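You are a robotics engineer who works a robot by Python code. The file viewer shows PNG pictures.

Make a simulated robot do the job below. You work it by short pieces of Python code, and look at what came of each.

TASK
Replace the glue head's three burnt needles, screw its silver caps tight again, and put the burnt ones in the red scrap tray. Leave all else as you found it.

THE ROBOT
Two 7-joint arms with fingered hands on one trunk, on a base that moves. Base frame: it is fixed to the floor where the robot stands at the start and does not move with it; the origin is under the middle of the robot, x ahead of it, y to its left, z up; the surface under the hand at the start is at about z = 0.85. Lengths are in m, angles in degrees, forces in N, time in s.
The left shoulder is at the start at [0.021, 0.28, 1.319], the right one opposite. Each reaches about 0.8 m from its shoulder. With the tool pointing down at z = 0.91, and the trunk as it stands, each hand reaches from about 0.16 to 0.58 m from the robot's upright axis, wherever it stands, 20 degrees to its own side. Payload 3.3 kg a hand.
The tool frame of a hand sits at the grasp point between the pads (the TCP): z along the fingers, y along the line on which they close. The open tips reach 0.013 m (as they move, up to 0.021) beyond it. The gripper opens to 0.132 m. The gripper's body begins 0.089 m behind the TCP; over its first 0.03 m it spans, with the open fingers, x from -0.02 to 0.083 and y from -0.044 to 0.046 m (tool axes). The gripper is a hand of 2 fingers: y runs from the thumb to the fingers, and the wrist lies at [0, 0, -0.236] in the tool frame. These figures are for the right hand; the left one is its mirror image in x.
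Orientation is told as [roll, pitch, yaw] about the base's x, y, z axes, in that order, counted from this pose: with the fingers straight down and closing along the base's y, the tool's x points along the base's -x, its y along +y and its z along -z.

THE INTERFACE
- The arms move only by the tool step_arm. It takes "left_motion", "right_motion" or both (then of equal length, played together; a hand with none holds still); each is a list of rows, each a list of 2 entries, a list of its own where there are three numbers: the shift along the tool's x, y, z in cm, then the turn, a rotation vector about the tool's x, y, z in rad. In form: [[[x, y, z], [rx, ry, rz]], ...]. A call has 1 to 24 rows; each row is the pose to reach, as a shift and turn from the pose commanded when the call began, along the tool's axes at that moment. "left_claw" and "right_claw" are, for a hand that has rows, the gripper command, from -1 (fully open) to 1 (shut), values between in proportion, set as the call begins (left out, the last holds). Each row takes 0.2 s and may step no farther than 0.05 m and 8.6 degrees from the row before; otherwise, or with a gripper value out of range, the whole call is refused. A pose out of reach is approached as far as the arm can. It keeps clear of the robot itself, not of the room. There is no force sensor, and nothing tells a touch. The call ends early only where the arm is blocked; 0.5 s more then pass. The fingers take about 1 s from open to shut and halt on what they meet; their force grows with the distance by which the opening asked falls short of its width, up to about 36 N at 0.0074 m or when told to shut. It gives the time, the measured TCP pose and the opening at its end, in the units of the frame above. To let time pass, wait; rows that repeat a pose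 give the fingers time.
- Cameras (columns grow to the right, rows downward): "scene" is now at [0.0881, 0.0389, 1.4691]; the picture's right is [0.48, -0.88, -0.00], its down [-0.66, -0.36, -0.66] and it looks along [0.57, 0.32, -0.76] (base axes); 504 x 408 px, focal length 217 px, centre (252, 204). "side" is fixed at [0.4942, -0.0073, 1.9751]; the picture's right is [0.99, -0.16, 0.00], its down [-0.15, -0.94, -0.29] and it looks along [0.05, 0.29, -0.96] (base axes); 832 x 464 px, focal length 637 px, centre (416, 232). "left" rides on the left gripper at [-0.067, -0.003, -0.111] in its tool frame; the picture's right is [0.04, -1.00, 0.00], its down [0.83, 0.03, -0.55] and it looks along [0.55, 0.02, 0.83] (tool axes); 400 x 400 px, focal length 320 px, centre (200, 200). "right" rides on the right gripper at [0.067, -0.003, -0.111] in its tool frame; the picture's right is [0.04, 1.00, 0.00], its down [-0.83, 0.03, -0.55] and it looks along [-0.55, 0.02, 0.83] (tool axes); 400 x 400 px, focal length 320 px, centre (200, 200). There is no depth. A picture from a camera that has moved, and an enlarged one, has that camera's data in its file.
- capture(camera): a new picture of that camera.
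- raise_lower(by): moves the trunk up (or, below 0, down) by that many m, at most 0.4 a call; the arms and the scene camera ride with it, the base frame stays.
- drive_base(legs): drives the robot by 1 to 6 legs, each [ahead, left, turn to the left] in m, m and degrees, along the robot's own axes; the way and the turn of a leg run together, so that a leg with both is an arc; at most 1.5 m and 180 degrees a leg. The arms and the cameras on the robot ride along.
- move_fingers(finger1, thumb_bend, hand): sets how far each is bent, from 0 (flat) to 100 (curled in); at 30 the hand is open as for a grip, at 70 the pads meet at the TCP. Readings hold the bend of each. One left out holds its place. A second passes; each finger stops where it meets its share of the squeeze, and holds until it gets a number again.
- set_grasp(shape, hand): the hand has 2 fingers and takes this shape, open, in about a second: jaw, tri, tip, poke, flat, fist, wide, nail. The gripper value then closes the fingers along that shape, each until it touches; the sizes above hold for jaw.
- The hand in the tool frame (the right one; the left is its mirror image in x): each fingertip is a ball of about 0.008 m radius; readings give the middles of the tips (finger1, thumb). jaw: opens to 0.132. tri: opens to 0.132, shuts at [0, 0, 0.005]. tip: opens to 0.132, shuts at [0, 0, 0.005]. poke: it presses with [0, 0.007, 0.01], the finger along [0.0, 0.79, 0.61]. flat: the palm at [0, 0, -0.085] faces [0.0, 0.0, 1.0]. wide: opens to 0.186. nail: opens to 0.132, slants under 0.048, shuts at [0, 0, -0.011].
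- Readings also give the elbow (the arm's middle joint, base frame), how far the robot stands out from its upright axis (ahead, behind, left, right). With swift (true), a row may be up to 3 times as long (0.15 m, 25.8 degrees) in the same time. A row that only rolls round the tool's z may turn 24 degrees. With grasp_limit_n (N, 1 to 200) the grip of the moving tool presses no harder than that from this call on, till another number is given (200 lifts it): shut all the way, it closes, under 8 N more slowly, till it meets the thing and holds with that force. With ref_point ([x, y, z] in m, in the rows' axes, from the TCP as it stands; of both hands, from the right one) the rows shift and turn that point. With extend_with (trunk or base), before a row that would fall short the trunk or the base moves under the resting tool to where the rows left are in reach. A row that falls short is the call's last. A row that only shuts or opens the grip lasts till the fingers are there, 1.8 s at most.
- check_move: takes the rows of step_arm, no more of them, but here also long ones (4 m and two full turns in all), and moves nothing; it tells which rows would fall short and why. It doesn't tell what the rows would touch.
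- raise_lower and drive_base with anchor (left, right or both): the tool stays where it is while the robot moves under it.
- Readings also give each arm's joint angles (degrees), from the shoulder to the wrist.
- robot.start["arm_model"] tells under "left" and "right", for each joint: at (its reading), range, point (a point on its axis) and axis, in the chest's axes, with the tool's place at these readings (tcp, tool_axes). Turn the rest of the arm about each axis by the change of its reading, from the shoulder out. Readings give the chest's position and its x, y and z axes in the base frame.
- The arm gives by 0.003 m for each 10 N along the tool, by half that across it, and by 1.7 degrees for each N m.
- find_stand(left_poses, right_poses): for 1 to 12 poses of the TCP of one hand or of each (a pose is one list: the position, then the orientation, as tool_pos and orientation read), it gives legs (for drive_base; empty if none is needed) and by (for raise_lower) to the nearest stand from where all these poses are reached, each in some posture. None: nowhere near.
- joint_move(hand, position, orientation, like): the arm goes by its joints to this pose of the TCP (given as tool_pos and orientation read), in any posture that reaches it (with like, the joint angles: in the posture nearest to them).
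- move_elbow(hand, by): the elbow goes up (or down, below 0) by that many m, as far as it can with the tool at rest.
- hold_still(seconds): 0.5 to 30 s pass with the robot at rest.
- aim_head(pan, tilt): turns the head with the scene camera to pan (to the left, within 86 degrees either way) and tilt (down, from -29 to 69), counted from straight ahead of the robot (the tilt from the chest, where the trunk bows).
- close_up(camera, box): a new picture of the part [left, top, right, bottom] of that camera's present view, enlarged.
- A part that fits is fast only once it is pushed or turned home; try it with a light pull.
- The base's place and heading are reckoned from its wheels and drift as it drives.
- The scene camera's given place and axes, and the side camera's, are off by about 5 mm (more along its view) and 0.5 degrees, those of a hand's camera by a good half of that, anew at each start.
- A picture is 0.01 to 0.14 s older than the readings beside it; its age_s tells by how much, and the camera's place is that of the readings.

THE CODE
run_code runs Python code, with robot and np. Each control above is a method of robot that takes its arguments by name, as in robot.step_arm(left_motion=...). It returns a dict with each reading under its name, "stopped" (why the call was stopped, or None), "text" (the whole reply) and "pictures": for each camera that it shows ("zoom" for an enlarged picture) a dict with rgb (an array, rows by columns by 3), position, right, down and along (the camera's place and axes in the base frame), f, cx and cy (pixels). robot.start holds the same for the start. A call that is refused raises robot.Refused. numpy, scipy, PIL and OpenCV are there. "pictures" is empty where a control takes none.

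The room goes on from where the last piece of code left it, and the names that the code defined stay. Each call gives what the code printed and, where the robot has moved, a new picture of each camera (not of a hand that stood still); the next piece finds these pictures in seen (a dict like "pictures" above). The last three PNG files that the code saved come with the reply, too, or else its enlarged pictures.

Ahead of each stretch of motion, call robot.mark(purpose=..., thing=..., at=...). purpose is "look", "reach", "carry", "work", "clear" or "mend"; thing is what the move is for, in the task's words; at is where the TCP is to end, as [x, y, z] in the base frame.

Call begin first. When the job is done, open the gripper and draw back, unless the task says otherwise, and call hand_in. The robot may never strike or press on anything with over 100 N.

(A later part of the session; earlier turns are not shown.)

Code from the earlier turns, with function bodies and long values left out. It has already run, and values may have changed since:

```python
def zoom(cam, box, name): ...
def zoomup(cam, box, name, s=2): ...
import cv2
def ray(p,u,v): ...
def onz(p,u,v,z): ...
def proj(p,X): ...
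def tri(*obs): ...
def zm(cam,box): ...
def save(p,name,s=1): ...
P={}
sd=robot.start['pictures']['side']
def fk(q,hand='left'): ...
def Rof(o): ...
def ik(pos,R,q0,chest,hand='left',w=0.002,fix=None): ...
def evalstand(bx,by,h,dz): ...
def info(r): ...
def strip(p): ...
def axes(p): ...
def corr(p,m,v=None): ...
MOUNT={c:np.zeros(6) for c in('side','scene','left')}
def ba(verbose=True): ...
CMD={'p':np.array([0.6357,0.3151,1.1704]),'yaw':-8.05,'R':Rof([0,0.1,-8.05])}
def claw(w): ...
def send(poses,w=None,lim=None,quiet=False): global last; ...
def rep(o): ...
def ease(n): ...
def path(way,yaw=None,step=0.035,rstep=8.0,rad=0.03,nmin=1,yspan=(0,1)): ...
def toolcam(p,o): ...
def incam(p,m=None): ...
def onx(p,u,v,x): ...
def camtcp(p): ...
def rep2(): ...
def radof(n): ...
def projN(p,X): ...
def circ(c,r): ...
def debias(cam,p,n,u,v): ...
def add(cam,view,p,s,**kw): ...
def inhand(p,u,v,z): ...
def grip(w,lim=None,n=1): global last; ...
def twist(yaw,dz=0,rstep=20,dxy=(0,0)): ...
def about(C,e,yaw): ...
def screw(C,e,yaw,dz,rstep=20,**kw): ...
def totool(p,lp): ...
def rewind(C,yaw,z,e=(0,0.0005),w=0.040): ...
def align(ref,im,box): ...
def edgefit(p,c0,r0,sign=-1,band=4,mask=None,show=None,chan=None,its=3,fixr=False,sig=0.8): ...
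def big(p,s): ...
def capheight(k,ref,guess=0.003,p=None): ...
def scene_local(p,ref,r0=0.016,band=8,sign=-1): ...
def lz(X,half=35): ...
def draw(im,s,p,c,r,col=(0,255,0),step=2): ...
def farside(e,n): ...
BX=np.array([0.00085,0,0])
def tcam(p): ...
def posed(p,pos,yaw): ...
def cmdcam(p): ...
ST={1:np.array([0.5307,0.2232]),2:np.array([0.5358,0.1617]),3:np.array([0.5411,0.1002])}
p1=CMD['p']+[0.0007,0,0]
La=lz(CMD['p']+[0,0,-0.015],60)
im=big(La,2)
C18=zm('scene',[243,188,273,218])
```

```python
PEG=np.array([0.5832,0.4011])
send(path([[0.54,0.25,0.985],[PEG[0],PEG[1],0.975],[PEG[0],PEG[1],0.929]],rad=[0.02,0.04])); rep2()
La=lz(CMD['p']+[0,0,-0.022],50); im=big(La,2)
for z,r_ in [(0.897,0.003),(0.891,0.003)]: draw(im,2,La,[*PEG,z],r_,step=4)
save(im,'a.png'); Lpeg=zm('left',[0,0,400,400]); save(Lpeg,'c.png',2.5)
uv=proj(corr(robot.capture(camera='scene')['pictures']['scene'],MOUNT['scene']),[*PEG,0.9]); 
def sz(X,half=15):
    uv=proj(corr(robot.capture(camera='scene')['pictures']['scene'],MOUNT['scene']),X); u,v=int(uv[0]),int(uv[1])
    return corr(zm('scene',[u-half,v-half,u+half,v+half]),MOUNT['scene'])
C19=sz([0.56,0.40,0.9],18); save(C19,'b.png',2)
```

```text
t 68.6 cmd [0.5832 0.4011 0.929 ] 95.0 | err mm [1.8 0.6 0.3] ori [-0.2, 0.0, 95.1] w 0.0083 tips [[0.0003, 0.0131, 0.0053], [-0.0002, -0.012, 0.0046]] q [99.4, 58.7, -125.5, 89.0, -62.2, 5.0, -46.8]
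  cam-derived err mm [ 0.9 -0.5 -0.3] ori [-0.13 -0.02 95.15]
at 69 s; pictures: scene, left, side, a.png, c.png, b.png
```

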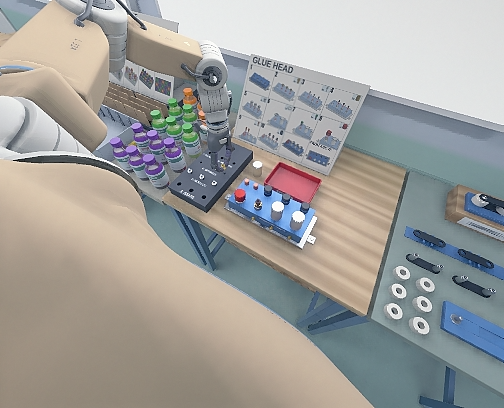

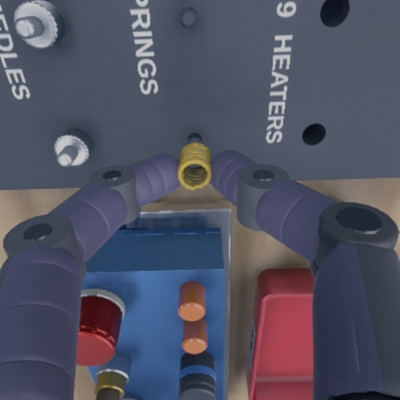

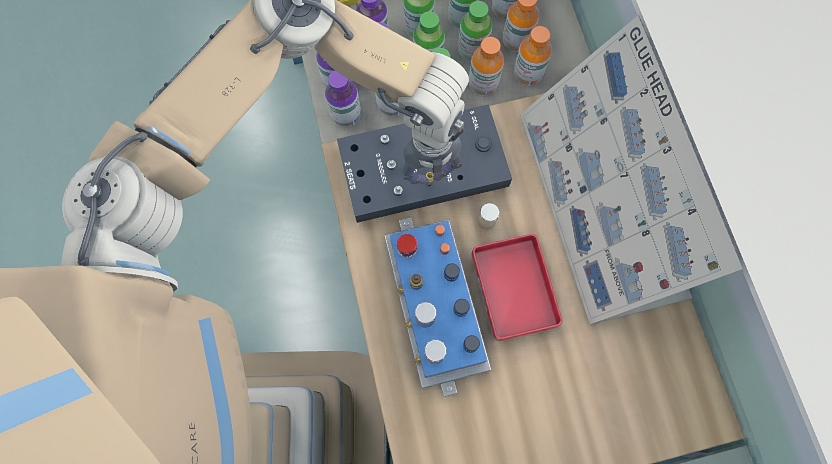

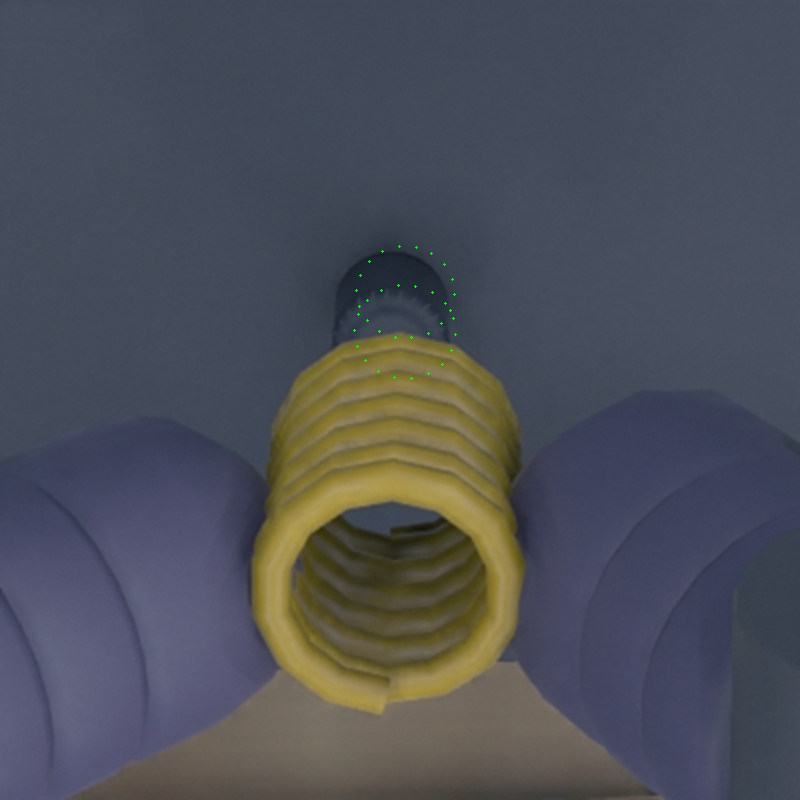

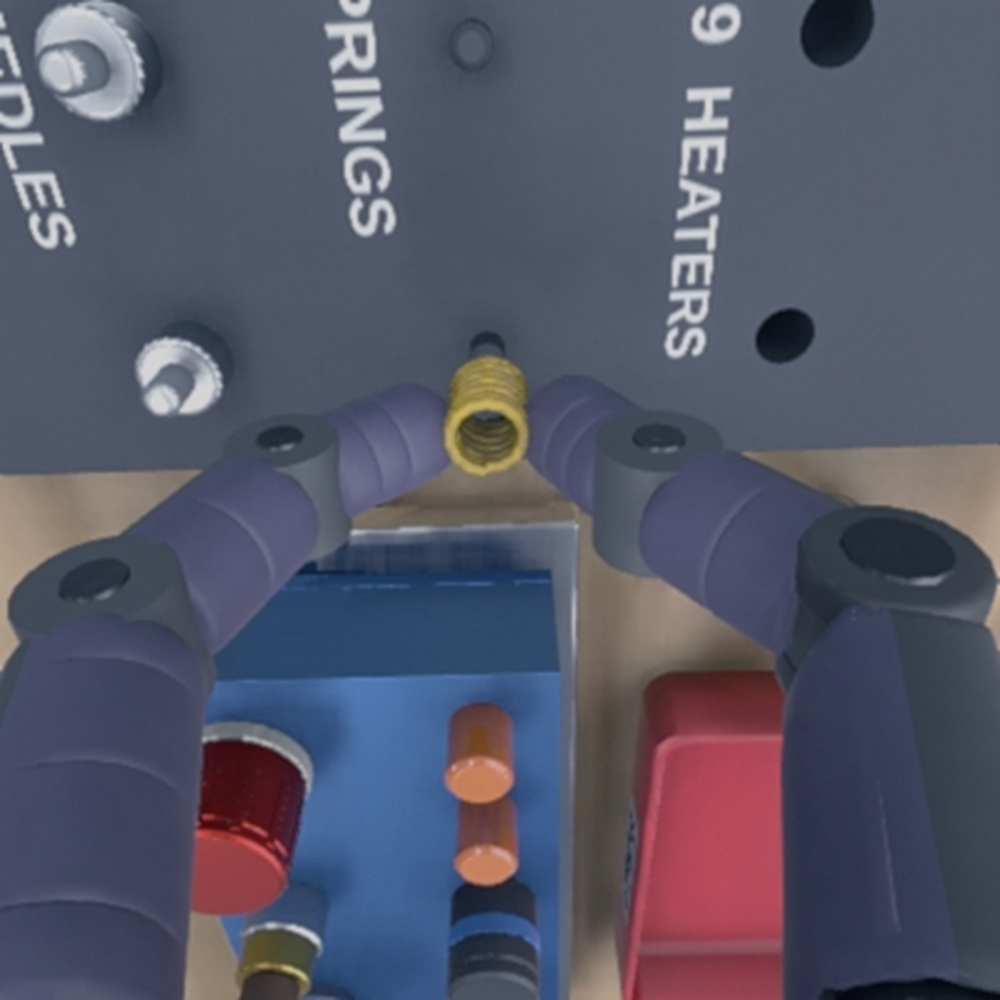

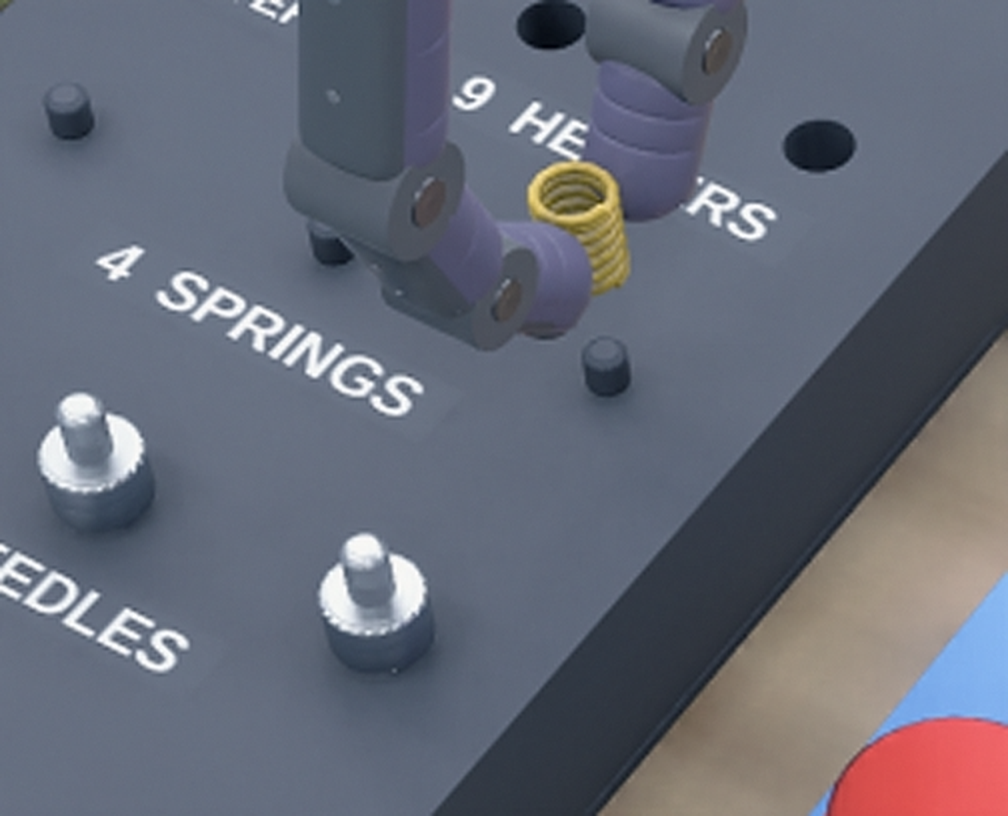

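```python
def dz_(X,half=16):
    uv=proj(corr(sd,MOUNT['side']),X); u,v=int(uv[0]),int(uv[1])
    return corr(zm('side',[u-int(half*1.8),v-half,u+int(half*1.8),v+half]),MOUNT['side'])
S6=dz_([0.56,0.40,0.91],22); save(S6,'a.png',1.5)
Lb=lz(P['n3tip']-[0,0,0.008],34); Lc=lz(P['n2tip']-[0,0,0.008],34); Ld=lz(P['heat2'],34); Le=lz(P['peg2'],34)
save(np.hstack([Lb['rgb'],Lc['rgb'],Ld['rgb'],Le['rgb']]),'b.png')
```

```text
at 69 s; pictures: a.png, b.png
```

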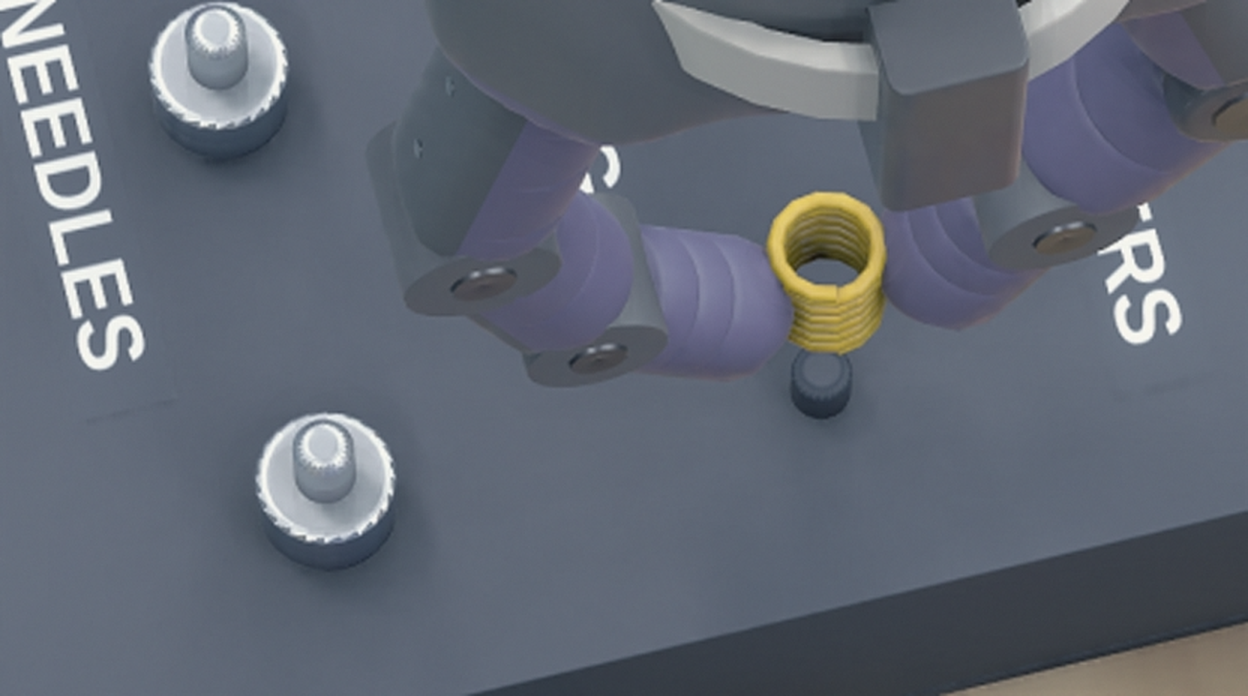

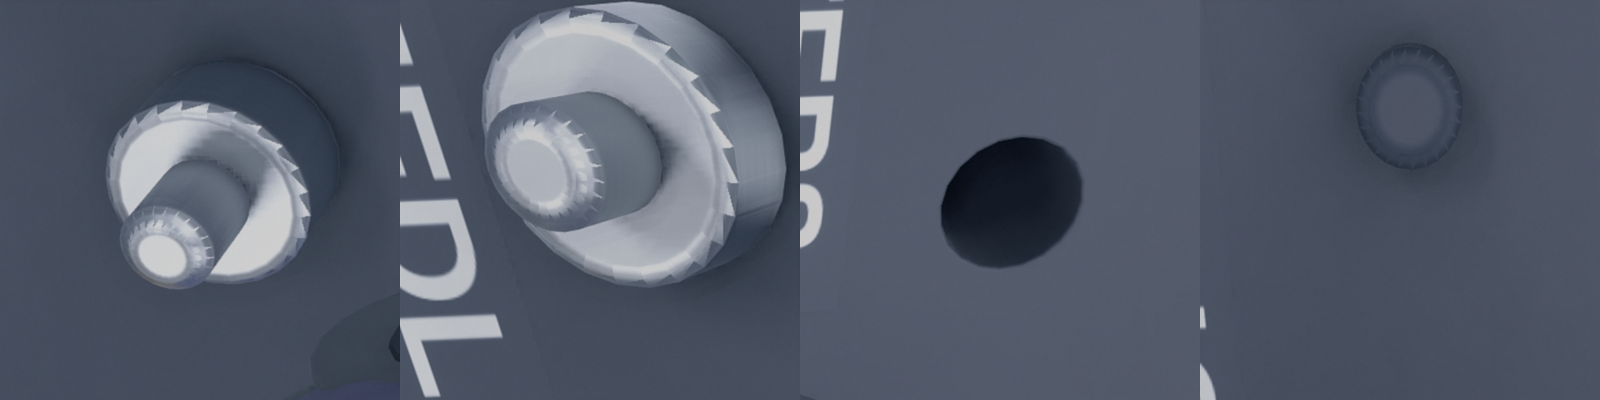

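```python
T={}
for n,a,b in [('spr',(827,247),(574,193)),('peg',(822,373),(604,351)),('n3tip',(323,444),(363,545)),('n2tip',(215,27),(78,404)),('n3col',(326,478),(374,594)),('n2col',(219,65),(93,455))]:
    X,e=tri((S6,a[0]/1.5,a[1]/1.5),(C19,b[0]/2,b[1]/2)); T[n]=X; print(n,X,np.round(e[0]*1000,2))
print('spr-peg',(T['spr']-T['peg'])*1000)
print('hand: spr top',onz(La,388/2,587/2,0.9295),'n3tip',onz(Lb,162,256,P['n3tip'][2]),'n2tip',onz(Lc,133,171,P['n3tip'][2]),'heat2',onz(Ld,211.5,202,P['heat2'][2]),'peg2',onz(Le,208,110,P['peg2'][2]))
print(P['n3tip'],P['n2tip'],P['heat2'],P['peg2'],P['peg3'])
# collar height in the tray from the side view
for nm,p,s,(ut,vt),(ub,vb) in [('side',S6,1.5,(327,543),(329,569)),('scene',C19,2,(378,637),(383,672))]:
    top=onz(p,ut/s,vt/s,0.9005); o_,d=ray(p,ub/s,vb/s); k=((top-o_)[:2]@d[:2])/(d[:2]@d[:2]); print(nm,top[2]-(o_+k*d)[2])
```

```text
spr [0.5826 0.402  0.9303] 0.02
peg [0.5822 0.4    0.8975] 0.25
n3tip [0.5246 0.3952 0.9114] 0.08
n2tip [0.5201 0.447  0.9112] 0.02
n3col [0.5246 0.3953 0.9001] 0.05
n2col [0.5202 0.4471 0.8997] 0.04
spr-peg [ 0.4101  1.9641 32.755 ]
hand: spr top [0.5825 0.402  0.9295] n3tip [0.524 0.395 0.91 ] n2tip [0.5193 0.4473 0.91  ] heat2 [0.6404 0.4054 0.891 ] peg2 [0.5779 0.4524 0.8971]
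[0.5247 0.3957 0.91  ] [0.5203 0.4473 0.91  ] [0.6399 0.4052 0.891 ] [0.5777 0.4519 0.8971] [0.5822 0.4003 0.8971]
side 0.008551144622923168
scene 0.008029901484300828
at 69 s; pictures: none, as the robot has not moved
```

```python
send(path([[0.58295,0.3993,0.922],[0.58295,0.3993,0.9135]],step=0.008,rad=0.004)); rep2()
S7=dz_([0.56,0.40,0.91],22); C20=sz([0.56,0.40,0.9],18)
save(S7,'a.png',1.5); save(C20,'b.png',2)
Ld=lz(P['heat2'],34); print(edgefit(Ld,P['heat2'],0.0052,sign=1,band=12))
```

```text
t 69.5 cmd [0.5829 0.3993 0.9135] 95.0 | err mm [-1.  -0.2  0.9] ori [-0.1, 0.0, 95.1] w 0.0083 tips [[0.0003, 0.0131, 0.0053], [-0.0002, -0.012, 0.0046]] q [96.9, 58.0, -125.4, 88.3, -60.1, 4.1, -46.6]
  cam-derived err mm [-1.5 -2.   0.6] ori [ 0.06 -0.02 95.15]
(array([0.6401, 0.4055, 0.891 ]), np.float64(0.005376074029650534), 14)
at 70 s; pictures: scene, left, side, a.png, b.png
```

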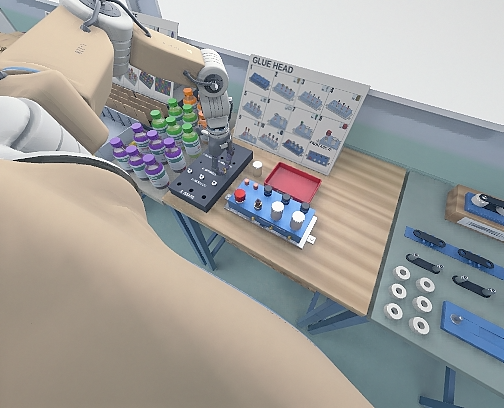

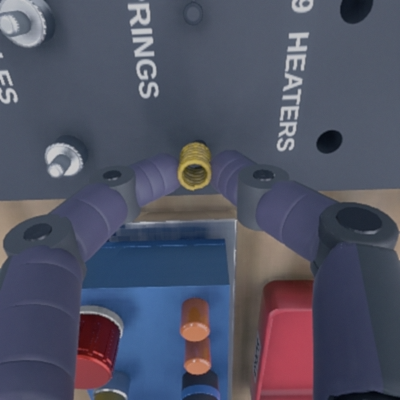

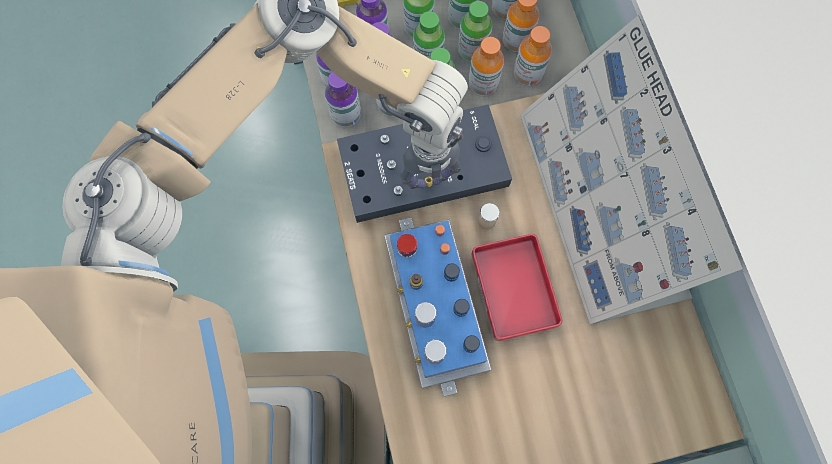

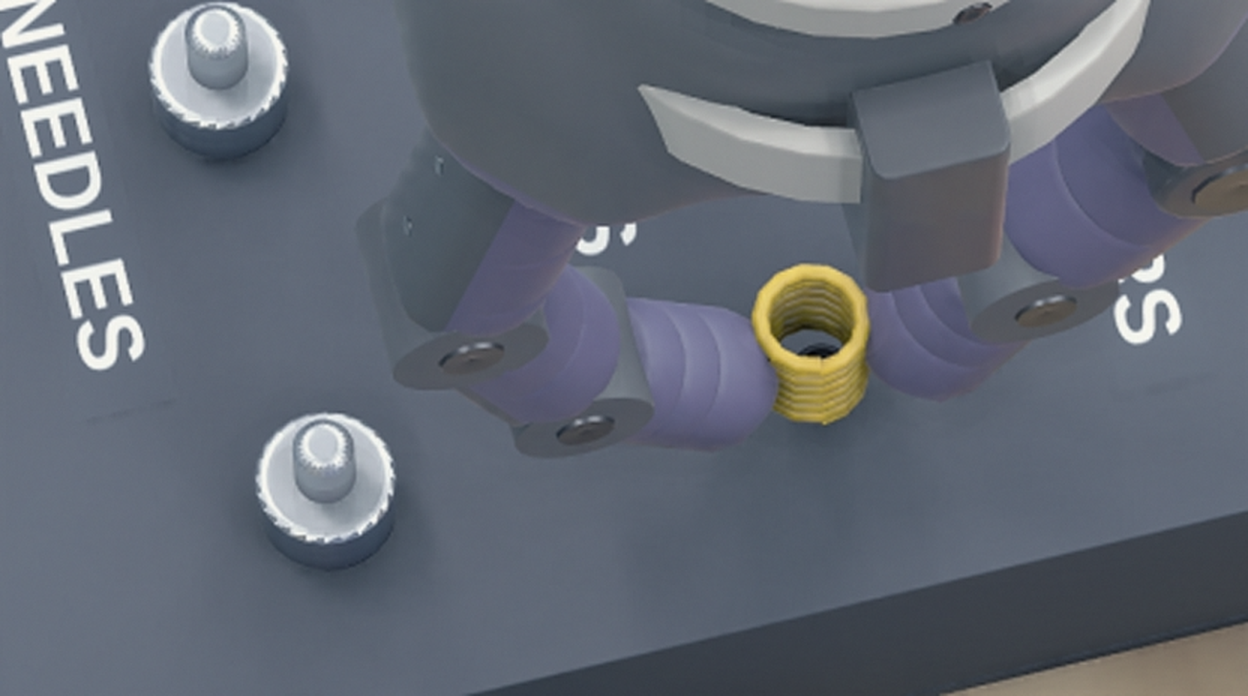

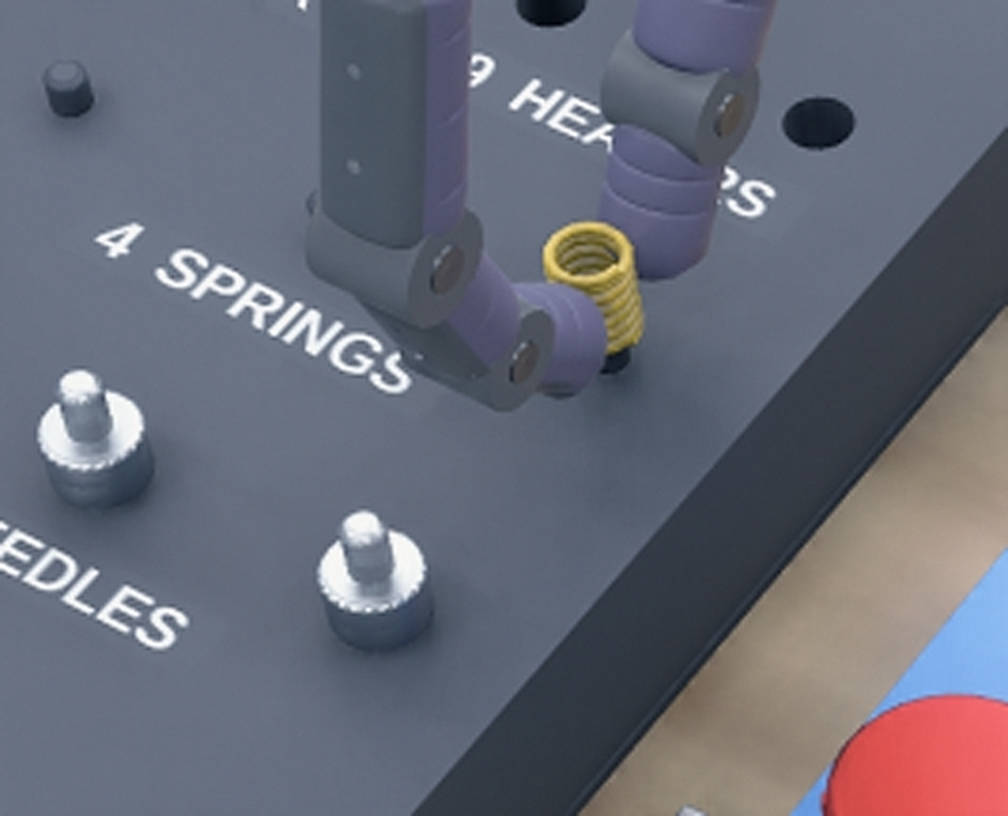

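```python
X,e=tri((S7,811/1.5,318/1.5),(C19,590/2,277/2)); d=X-T['peg']; print(d*1000,e)
assert np.linalg.norm(d[:2])<0.0015
tgt=np.array([CMD['p'][0]-d[0],CMD['p'][1]-d[1]-0.0002,0.9050])
send([([tgt[0],tgt[1],0.9125],95)]+[([tgt[0],tgt[1],z],95) for z in (0.910,0.907,0.905)]); rep2()
S7=dz_([0.56,0.40,0.91],22); C20=sz([0.56,0.40,0.9],18)
save(S7,'a.png',1.5); save(C20,'b.png',2)
La2=lz(CMD['p']+[0,0,-0.022],50); print(align(La['rgb'],La2['rgb'],(120,165,270,360))); save(La2,'c.png',2)
```

```text
[-1.4735 -0.5199 18.1297] [0.00012162300298427625, 0.00012162300298450418]
Traceback (most recent call last):
  File "code49", line 2, in <module>
    assert np.linalg.norm(d[:2])<0.0015
           ^^^^^^^^^^^^^^^^^^^^^^^^^^^^
AssertionError
at 70 s; pictures: none, as the robot has not moved
```

```python
def track(ref,new,uv,half=(45,45),m=14):
    u,v=int(uv[0]),int(uv[1]); 
    g0=cv2.cvtColor(ref,cv2.COLOR_RGB2GRAY).astype(np.float32); g1=cv2.cvtColor(new,cv2.COLOR_RGB2GRAY).astype(np.float32)
    t=g0[v-half[1]:v+half[1],u-half[0]:u+half[0]]
    r=cv2.matchTemplate(g1,t,cv2.TM_CCOEFF_NORMED); _,mx,_,(i,j)=cv2.minMaxLoc(r)
    def sub(a,b,c): return 0.5*(a-c)/(a-2*b+c)
    dx=sub(*r[j,i-1:i+2]) if 0<i<r.shape[1]-1 else 0; dy=sub(*r[j-1:j+2,i]) if 0<j<r.shape[0]-1 else 0
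    return np.array([i+dx+half[0]+uv[0]-u,j+dy+half[1]+uv[1]-v]),round(mx,2)
def spr_vs_peg():
    S=dz_([0.56,0.40,0.91],22); C=sz([0.56,0.40,0.9],18)
    a,qa=track(S6['rgb'],S['rgb'],(827/1.5,247/1.5),(40,38)); b,qb=track(C19['rgb'],C['rgb'],(574/2,193/2),(22,16))
    sa,_=track(S6['rgb'],S['rgb'],(326/1.5,478/1.5),(50,50)); sb,_=track(C19['rgb'],C['rgb'],(374/2,594/2),(35,40))
    a=a-(sa-[326/1.5,478/1.5]); b=b-(sb-[374/2,594/2])
    X,e=tri((S6,*a),(C19,*b)); print('spring - peg',np.round((X-T['peg'])*1000,2),round(e[0]*1000,2),qa,qb); save(S,'a.png',1.5); save(C,'b.png',2); return X-T['peg']
d=spr_vs_peg()
send([(CMD['p']+[0.0013,0.0003,-0.0005],95)]); rep2()
d=spr_vs_peg()
```

```text
spring - peg [-1.52 -0.63 18.35] 0.02 0.96 0.95
t 70.2 cmd [0.5842 0.3996 0.913 ] 95 | err mm [-0.6  0.8  1.9] ori [-0.1, 0.0, 95.1] w 0.0083 tips [[0.0003, 0.0131, 0.0053], [-0.0002, -0.012, 0.0046]] q [96.7, 57.8, -125.5, 87.8, -59.9, 4.3, -46.9]
  cam-derived err mm [-2.1 -1.6  0.6] ori [-0.02  0.07 95.05]
spring - peg [-0.3   0.01 17.63] 0.01 0.97 0.95
at 70 s; pictures: scene, side, a.png, b.png
```

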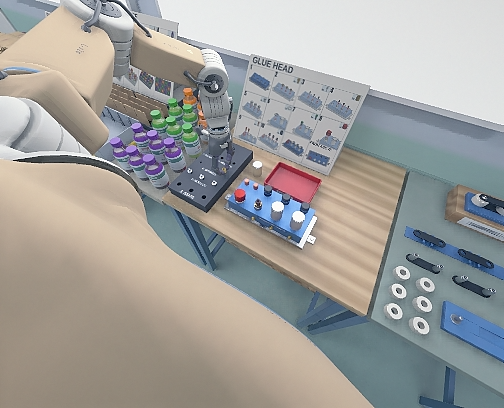

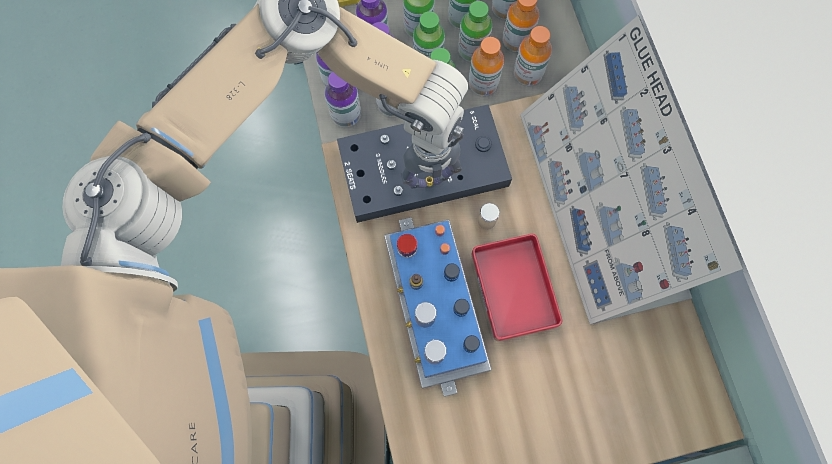

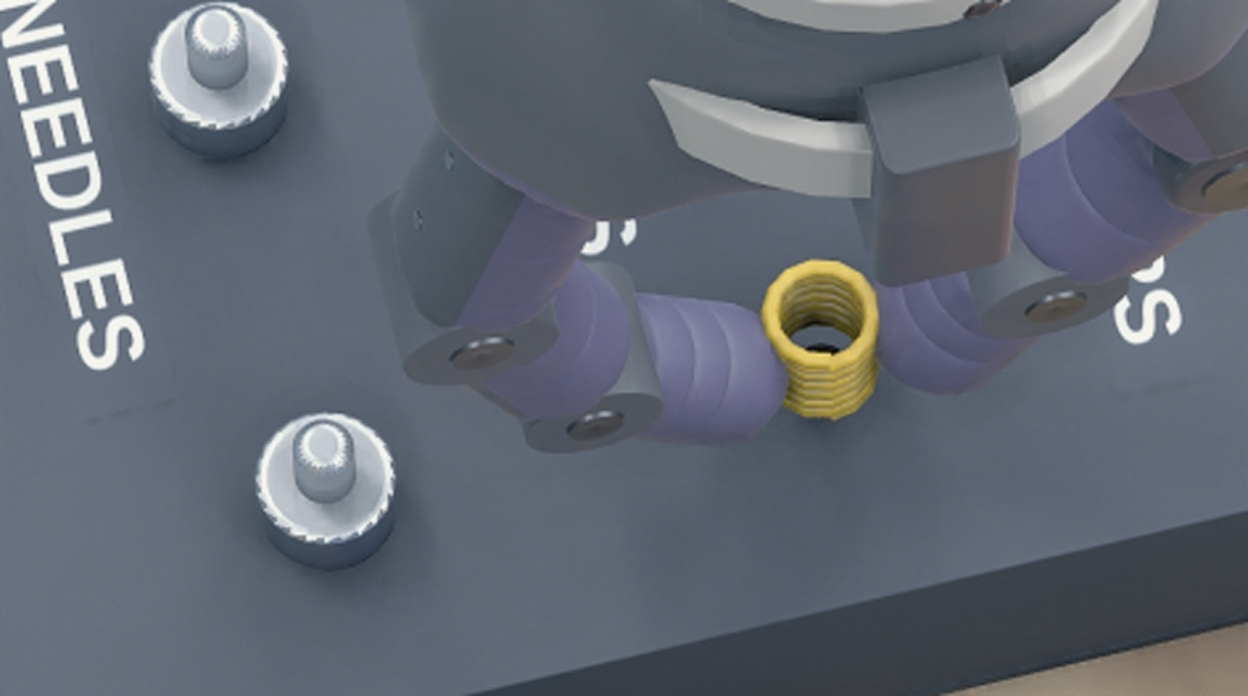

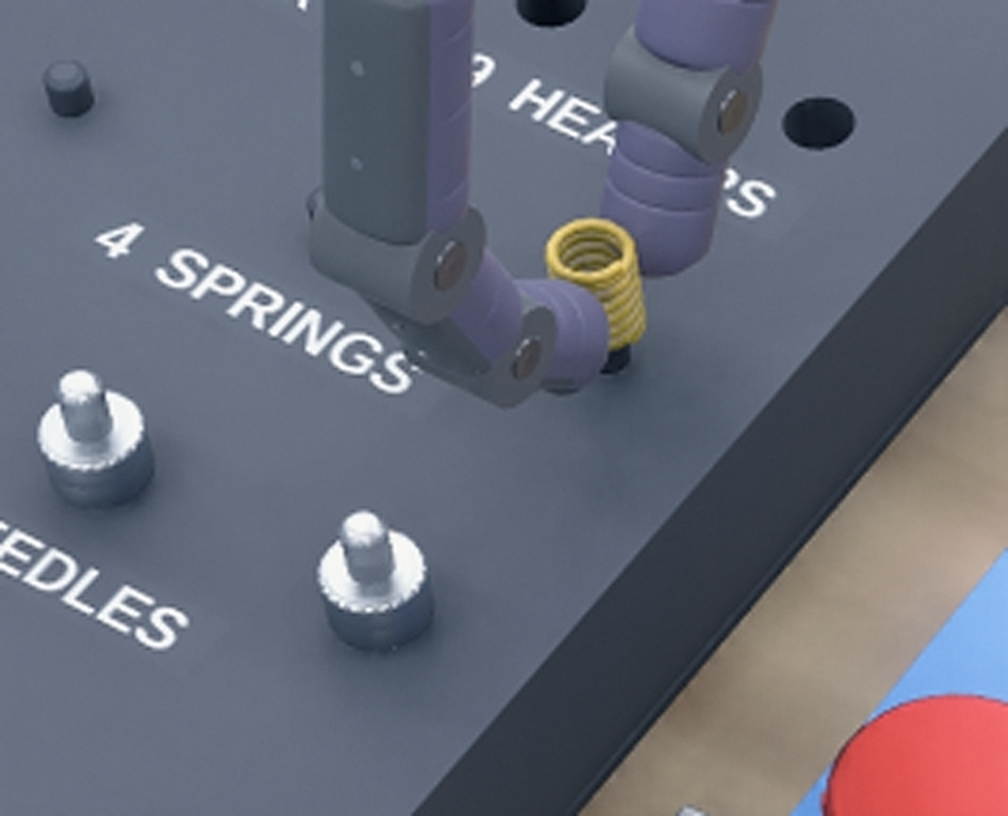

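```python
x,y,z=CMD['p']
send([([x+0.0001,y-0.0001,zz],95) for zz in (0.9115,0.909,0.9065,0.9047)]); rep2()
d=spr_vs_peg()
La2=lz(CMD['p']+[0,0,-0.022],50); print(align(La['rgb'],La2['rgb'],(120,165,270,360))); save(La2,'c.png',2)
```

```text
t 71.5 cmd [0.5843 0.3995 0.9047] 95 | err mm [-0.2  0.6  1.8] ori [-0.2, 0.0, 95.1] w 0.0084 tips [[0.0003, 0.0131, 0.0053], [-0.0002, -0.012, 0.0046]] q [95.3, 57.3, -125.5, 86.9, -58.7, 4.1, -47.0]
  cam-derived err mm [-2.2 -1.6  1.3] ori [ 0.05 -0.03 95.04]
spring - peg [-0.13 -0.1  10.17] 0.03 0.94 0.94
(array([-0.5137,  1.0983], dtype=float32), 0.91)
at 71 s; pictures: scene, left, side, a.png, b.png, c.png
```

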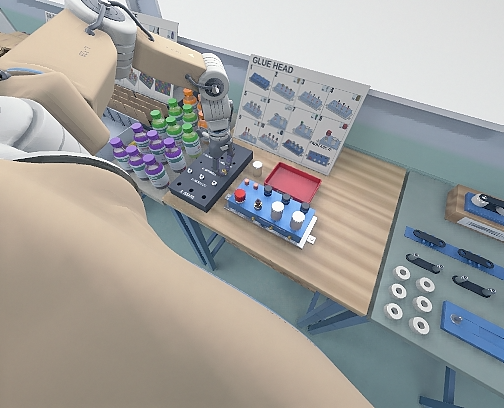

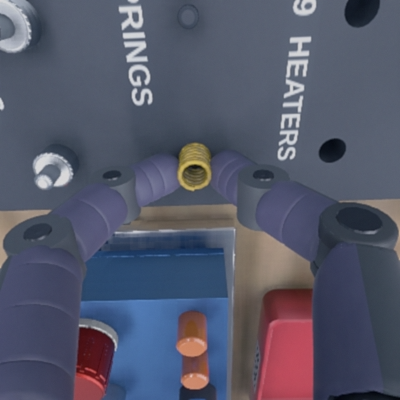

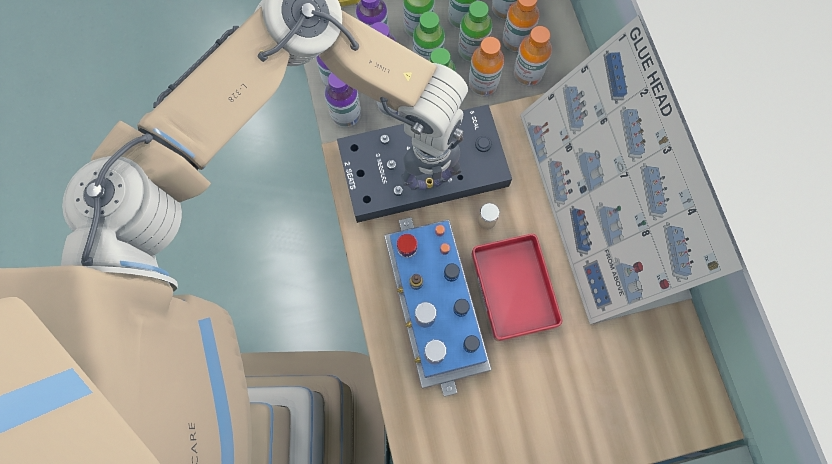

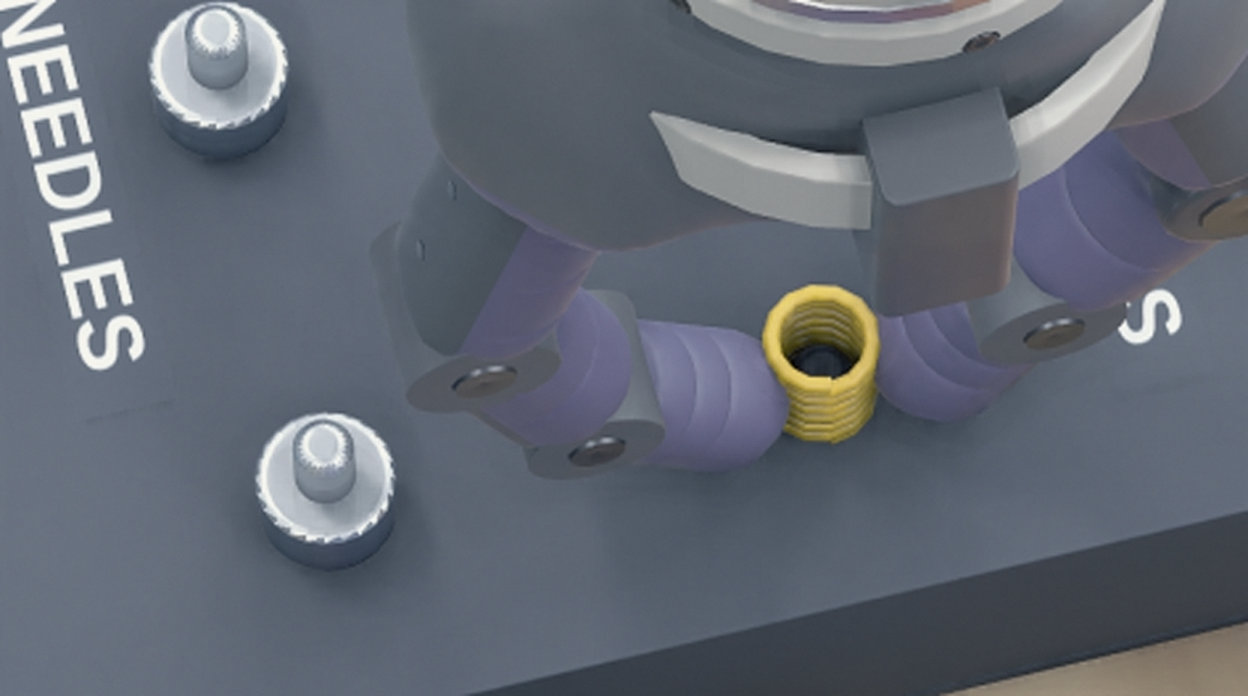

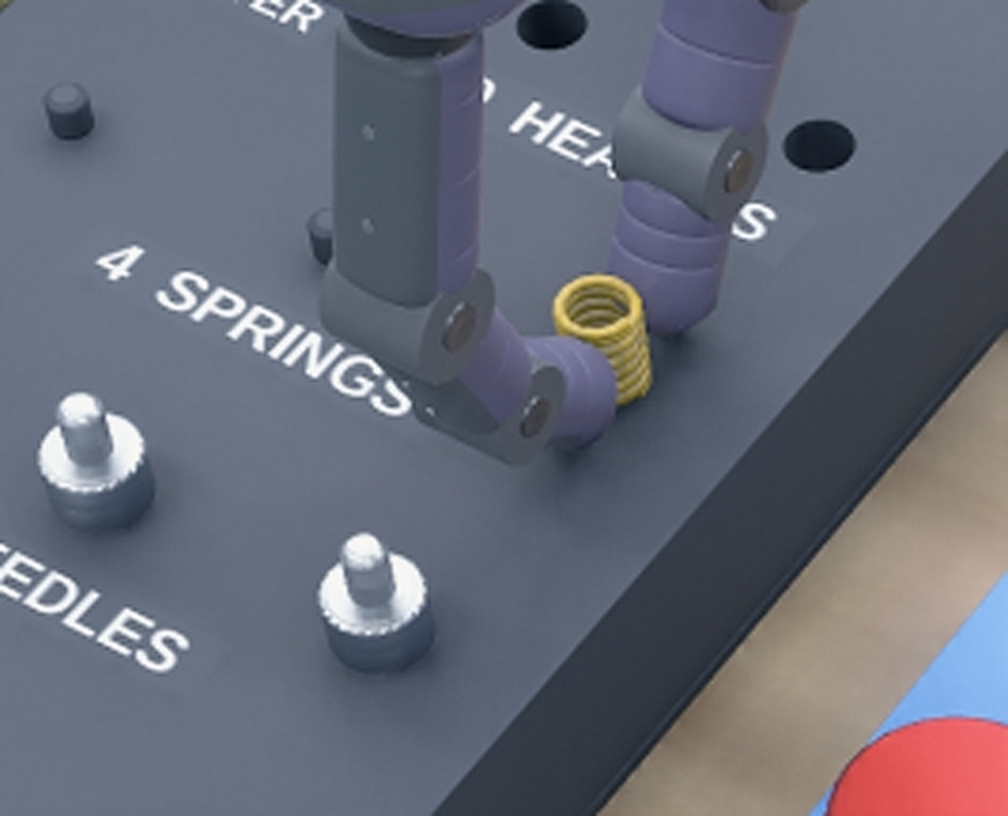

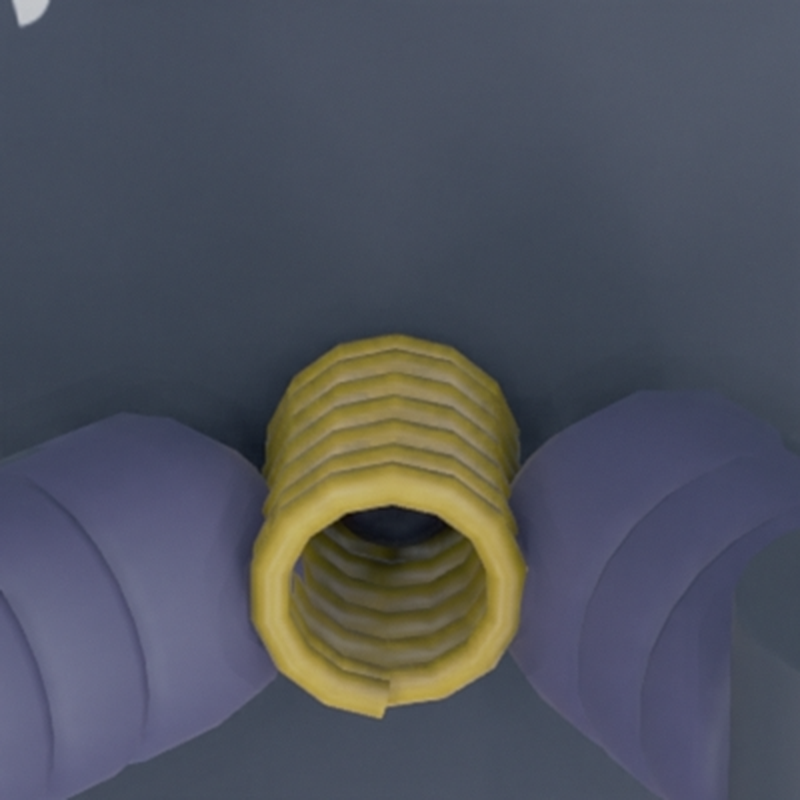

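```python
SPRPARK=CMD['p'].copy()
robot.mark(purpose="clear", thing="first spring", at=[0.584,0.3995,0.93])
p0=CMD['p'].copy()
send([(p0+[0,0,0.0004],95),(p0+[0,0,0.0008],95)],w=0.027)
d=spr_vs_peg(); Lsp=lz(CMD['p']+[0,0,-0.005],50)
robot.mark(purpose="reach", thing="first burnt needle", at=[0.531,0.2234,0.9394])
send(path([[p0[0],p0[1],0.975],[0.5312,0.2234,0.995],[0.5312,0.2234,0.95],[0.5312,0.2234,0.9394]],rad=[0.04,0.03,0.005])); rep2()
La=lz([*ST[1],0.935],55); im=big(La,2)
for z,r_ in [(0.9485,0.002),(0.9371,0.008),(0.9265,0.0105),(0.9155,0.012)]: draw(im,2,La,[*CMD['p'][:2],z],r_)
save(im,'a.png')
C18=zm('scene',[243,188,273,218]); save(C18,'b.png',2)
save(dz_([0.56,0.40,0.91],22),'c.png')
```

```text
t 73.0 cmd [0.5843 0.3995 0.9055] 95 | err mm [-0.8 -1.3  1.2] ori [-0.2, 0.0, 95.1] w 0.0246 tips [[-0.0005, 0.0214, 0.0058], [0.0005, -0.0216, 0.0049]] q [95.4, 57.3, -125.4, 86.9, -58.8, 4.1, -46.9]
spring - peg [-0.13 -0.18 10.22] 0.01 0.92 0.94
t 76.3 cmd [0.5312 0.2234 0.9394] 95.0 | err mm [-0.7 -0.3  0.5] ori [-0.2, -0.1, 95.1] w 0.0249 tips [[-0.0005, 0.0214, 0.0058], [0.0005, -0.0216, 0.0049]] q [96.3, 40.0, -117.3, 112.4, -66.5, -4.7, -6.6]
  cam-derived err mm [-1.3 -1.5 -1.2] ori [-0.06 -0.1  95.06]
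at 76 s; pictures: scene, left, side, a.png, b.png, c.png
```

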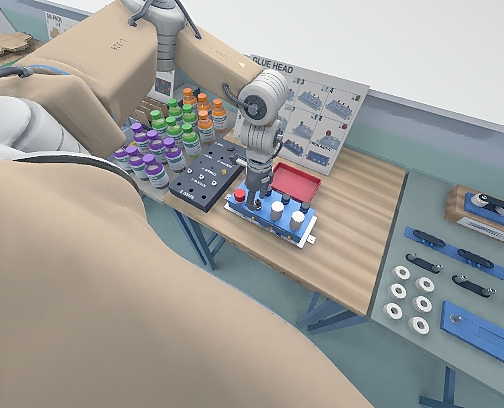

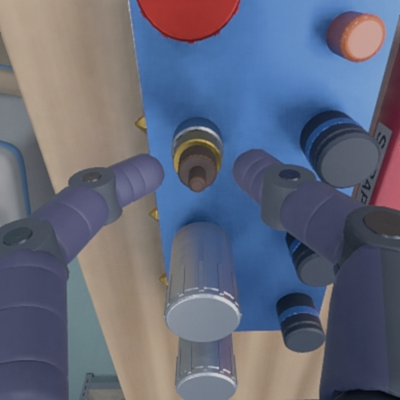

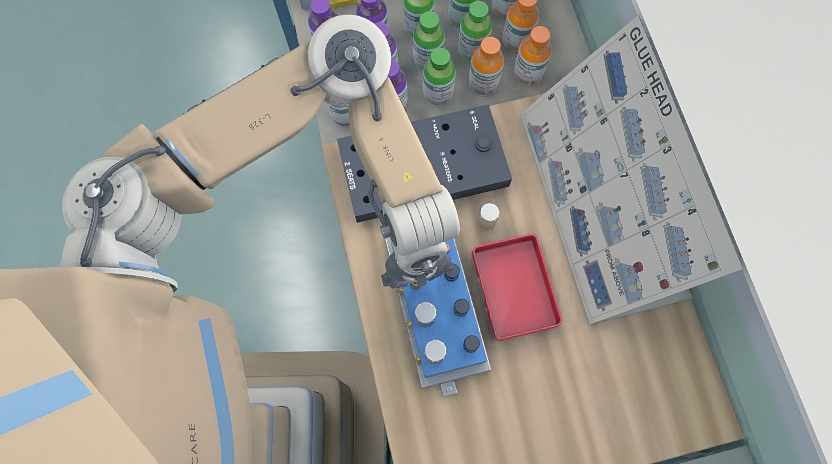

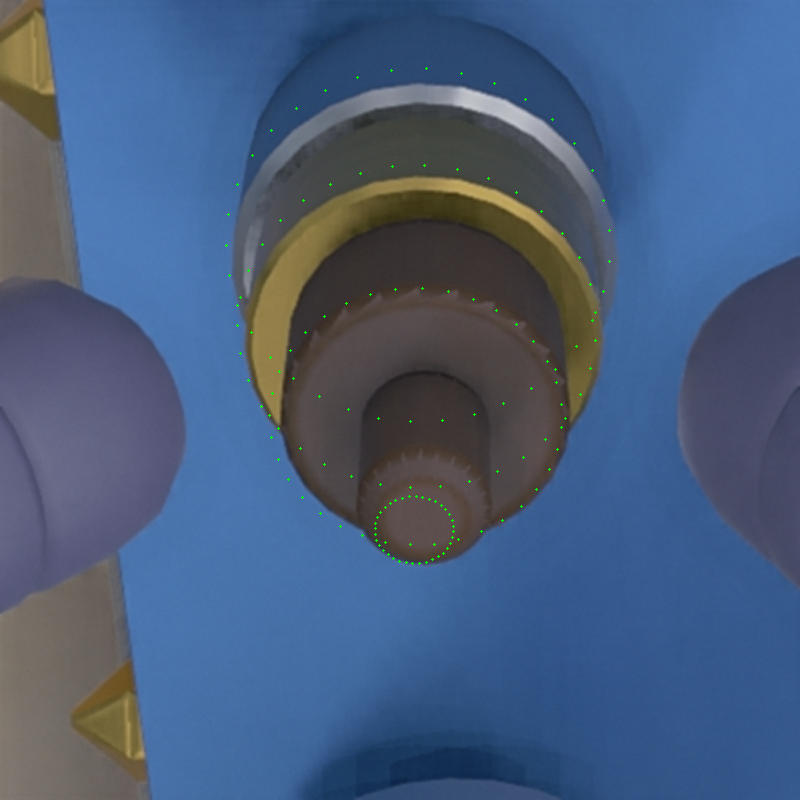

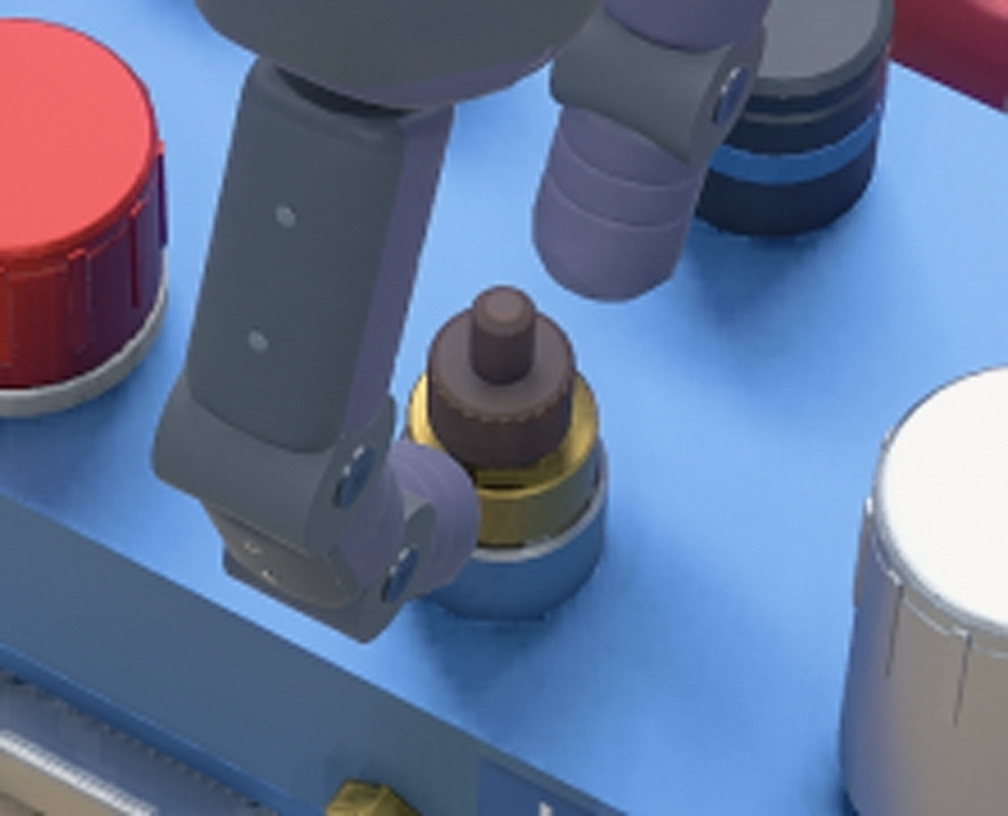

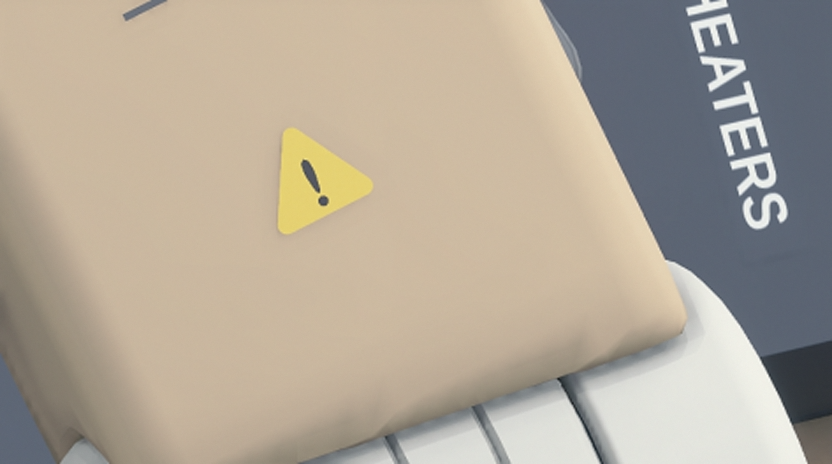

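```python
Lseat_open=La
grip(0,lim=10); rep2(); NGRIP=CMD['p'].copy()
Lng=lz([*ST[1],0.935],55)
robot.mark(purpose="carry", thing="first burnt needle, to the red scrap tray", at=[0.70,0.23,0.90])
send(path([CMD['p']+[0,0,0.016]],step=0.007)); rep2()
La=lz(CMD['p']+[0,0,-0.012],55)
save(np.hstack([Lng['rgb'],La['rgb']]),'a.png',2)
C18=zm('scene',[243,188,273,218]); save(C18,'b.png',2)
```

```text
t 77.5 cmd [0.5312 0.2234 0.9394] 95.0 | err mm [-0.8 -0.2  0.3] ori [-0.2, -0.1, 95.1] w 0.0143 tips [[0.0005, 0.0129, 0.0047], [-0.0002, -0.0141, 0.0036]] q [96.3, 40.0, -117.3, 112.4, -66.5, -4.7, -6.6]
  cam-derived err mm [-1.4 -1.5 -1.4] ori [-0.04 -0.1  95.05]
t 78.4 cmd [0.5312 0.2234 0.9554] 95.0 | err mm [ 0.7 -0.7  1.5] ori [-0.2, -0.1, 95.1] w 0.0131 tips [[0.0004, 0.0138, 0.0053], [-0.0008, -0.0155, 0.0049]] q [98.7, 40.6, -116.2, 114.0, -68.5, -2.7, -5.5]
  cam-derived err mm [-0.3 -0.8  0.6] ori [-0.1  -0.05 95.19]
at 78 s; pictures: scene, left, side, a.png, b.png
```

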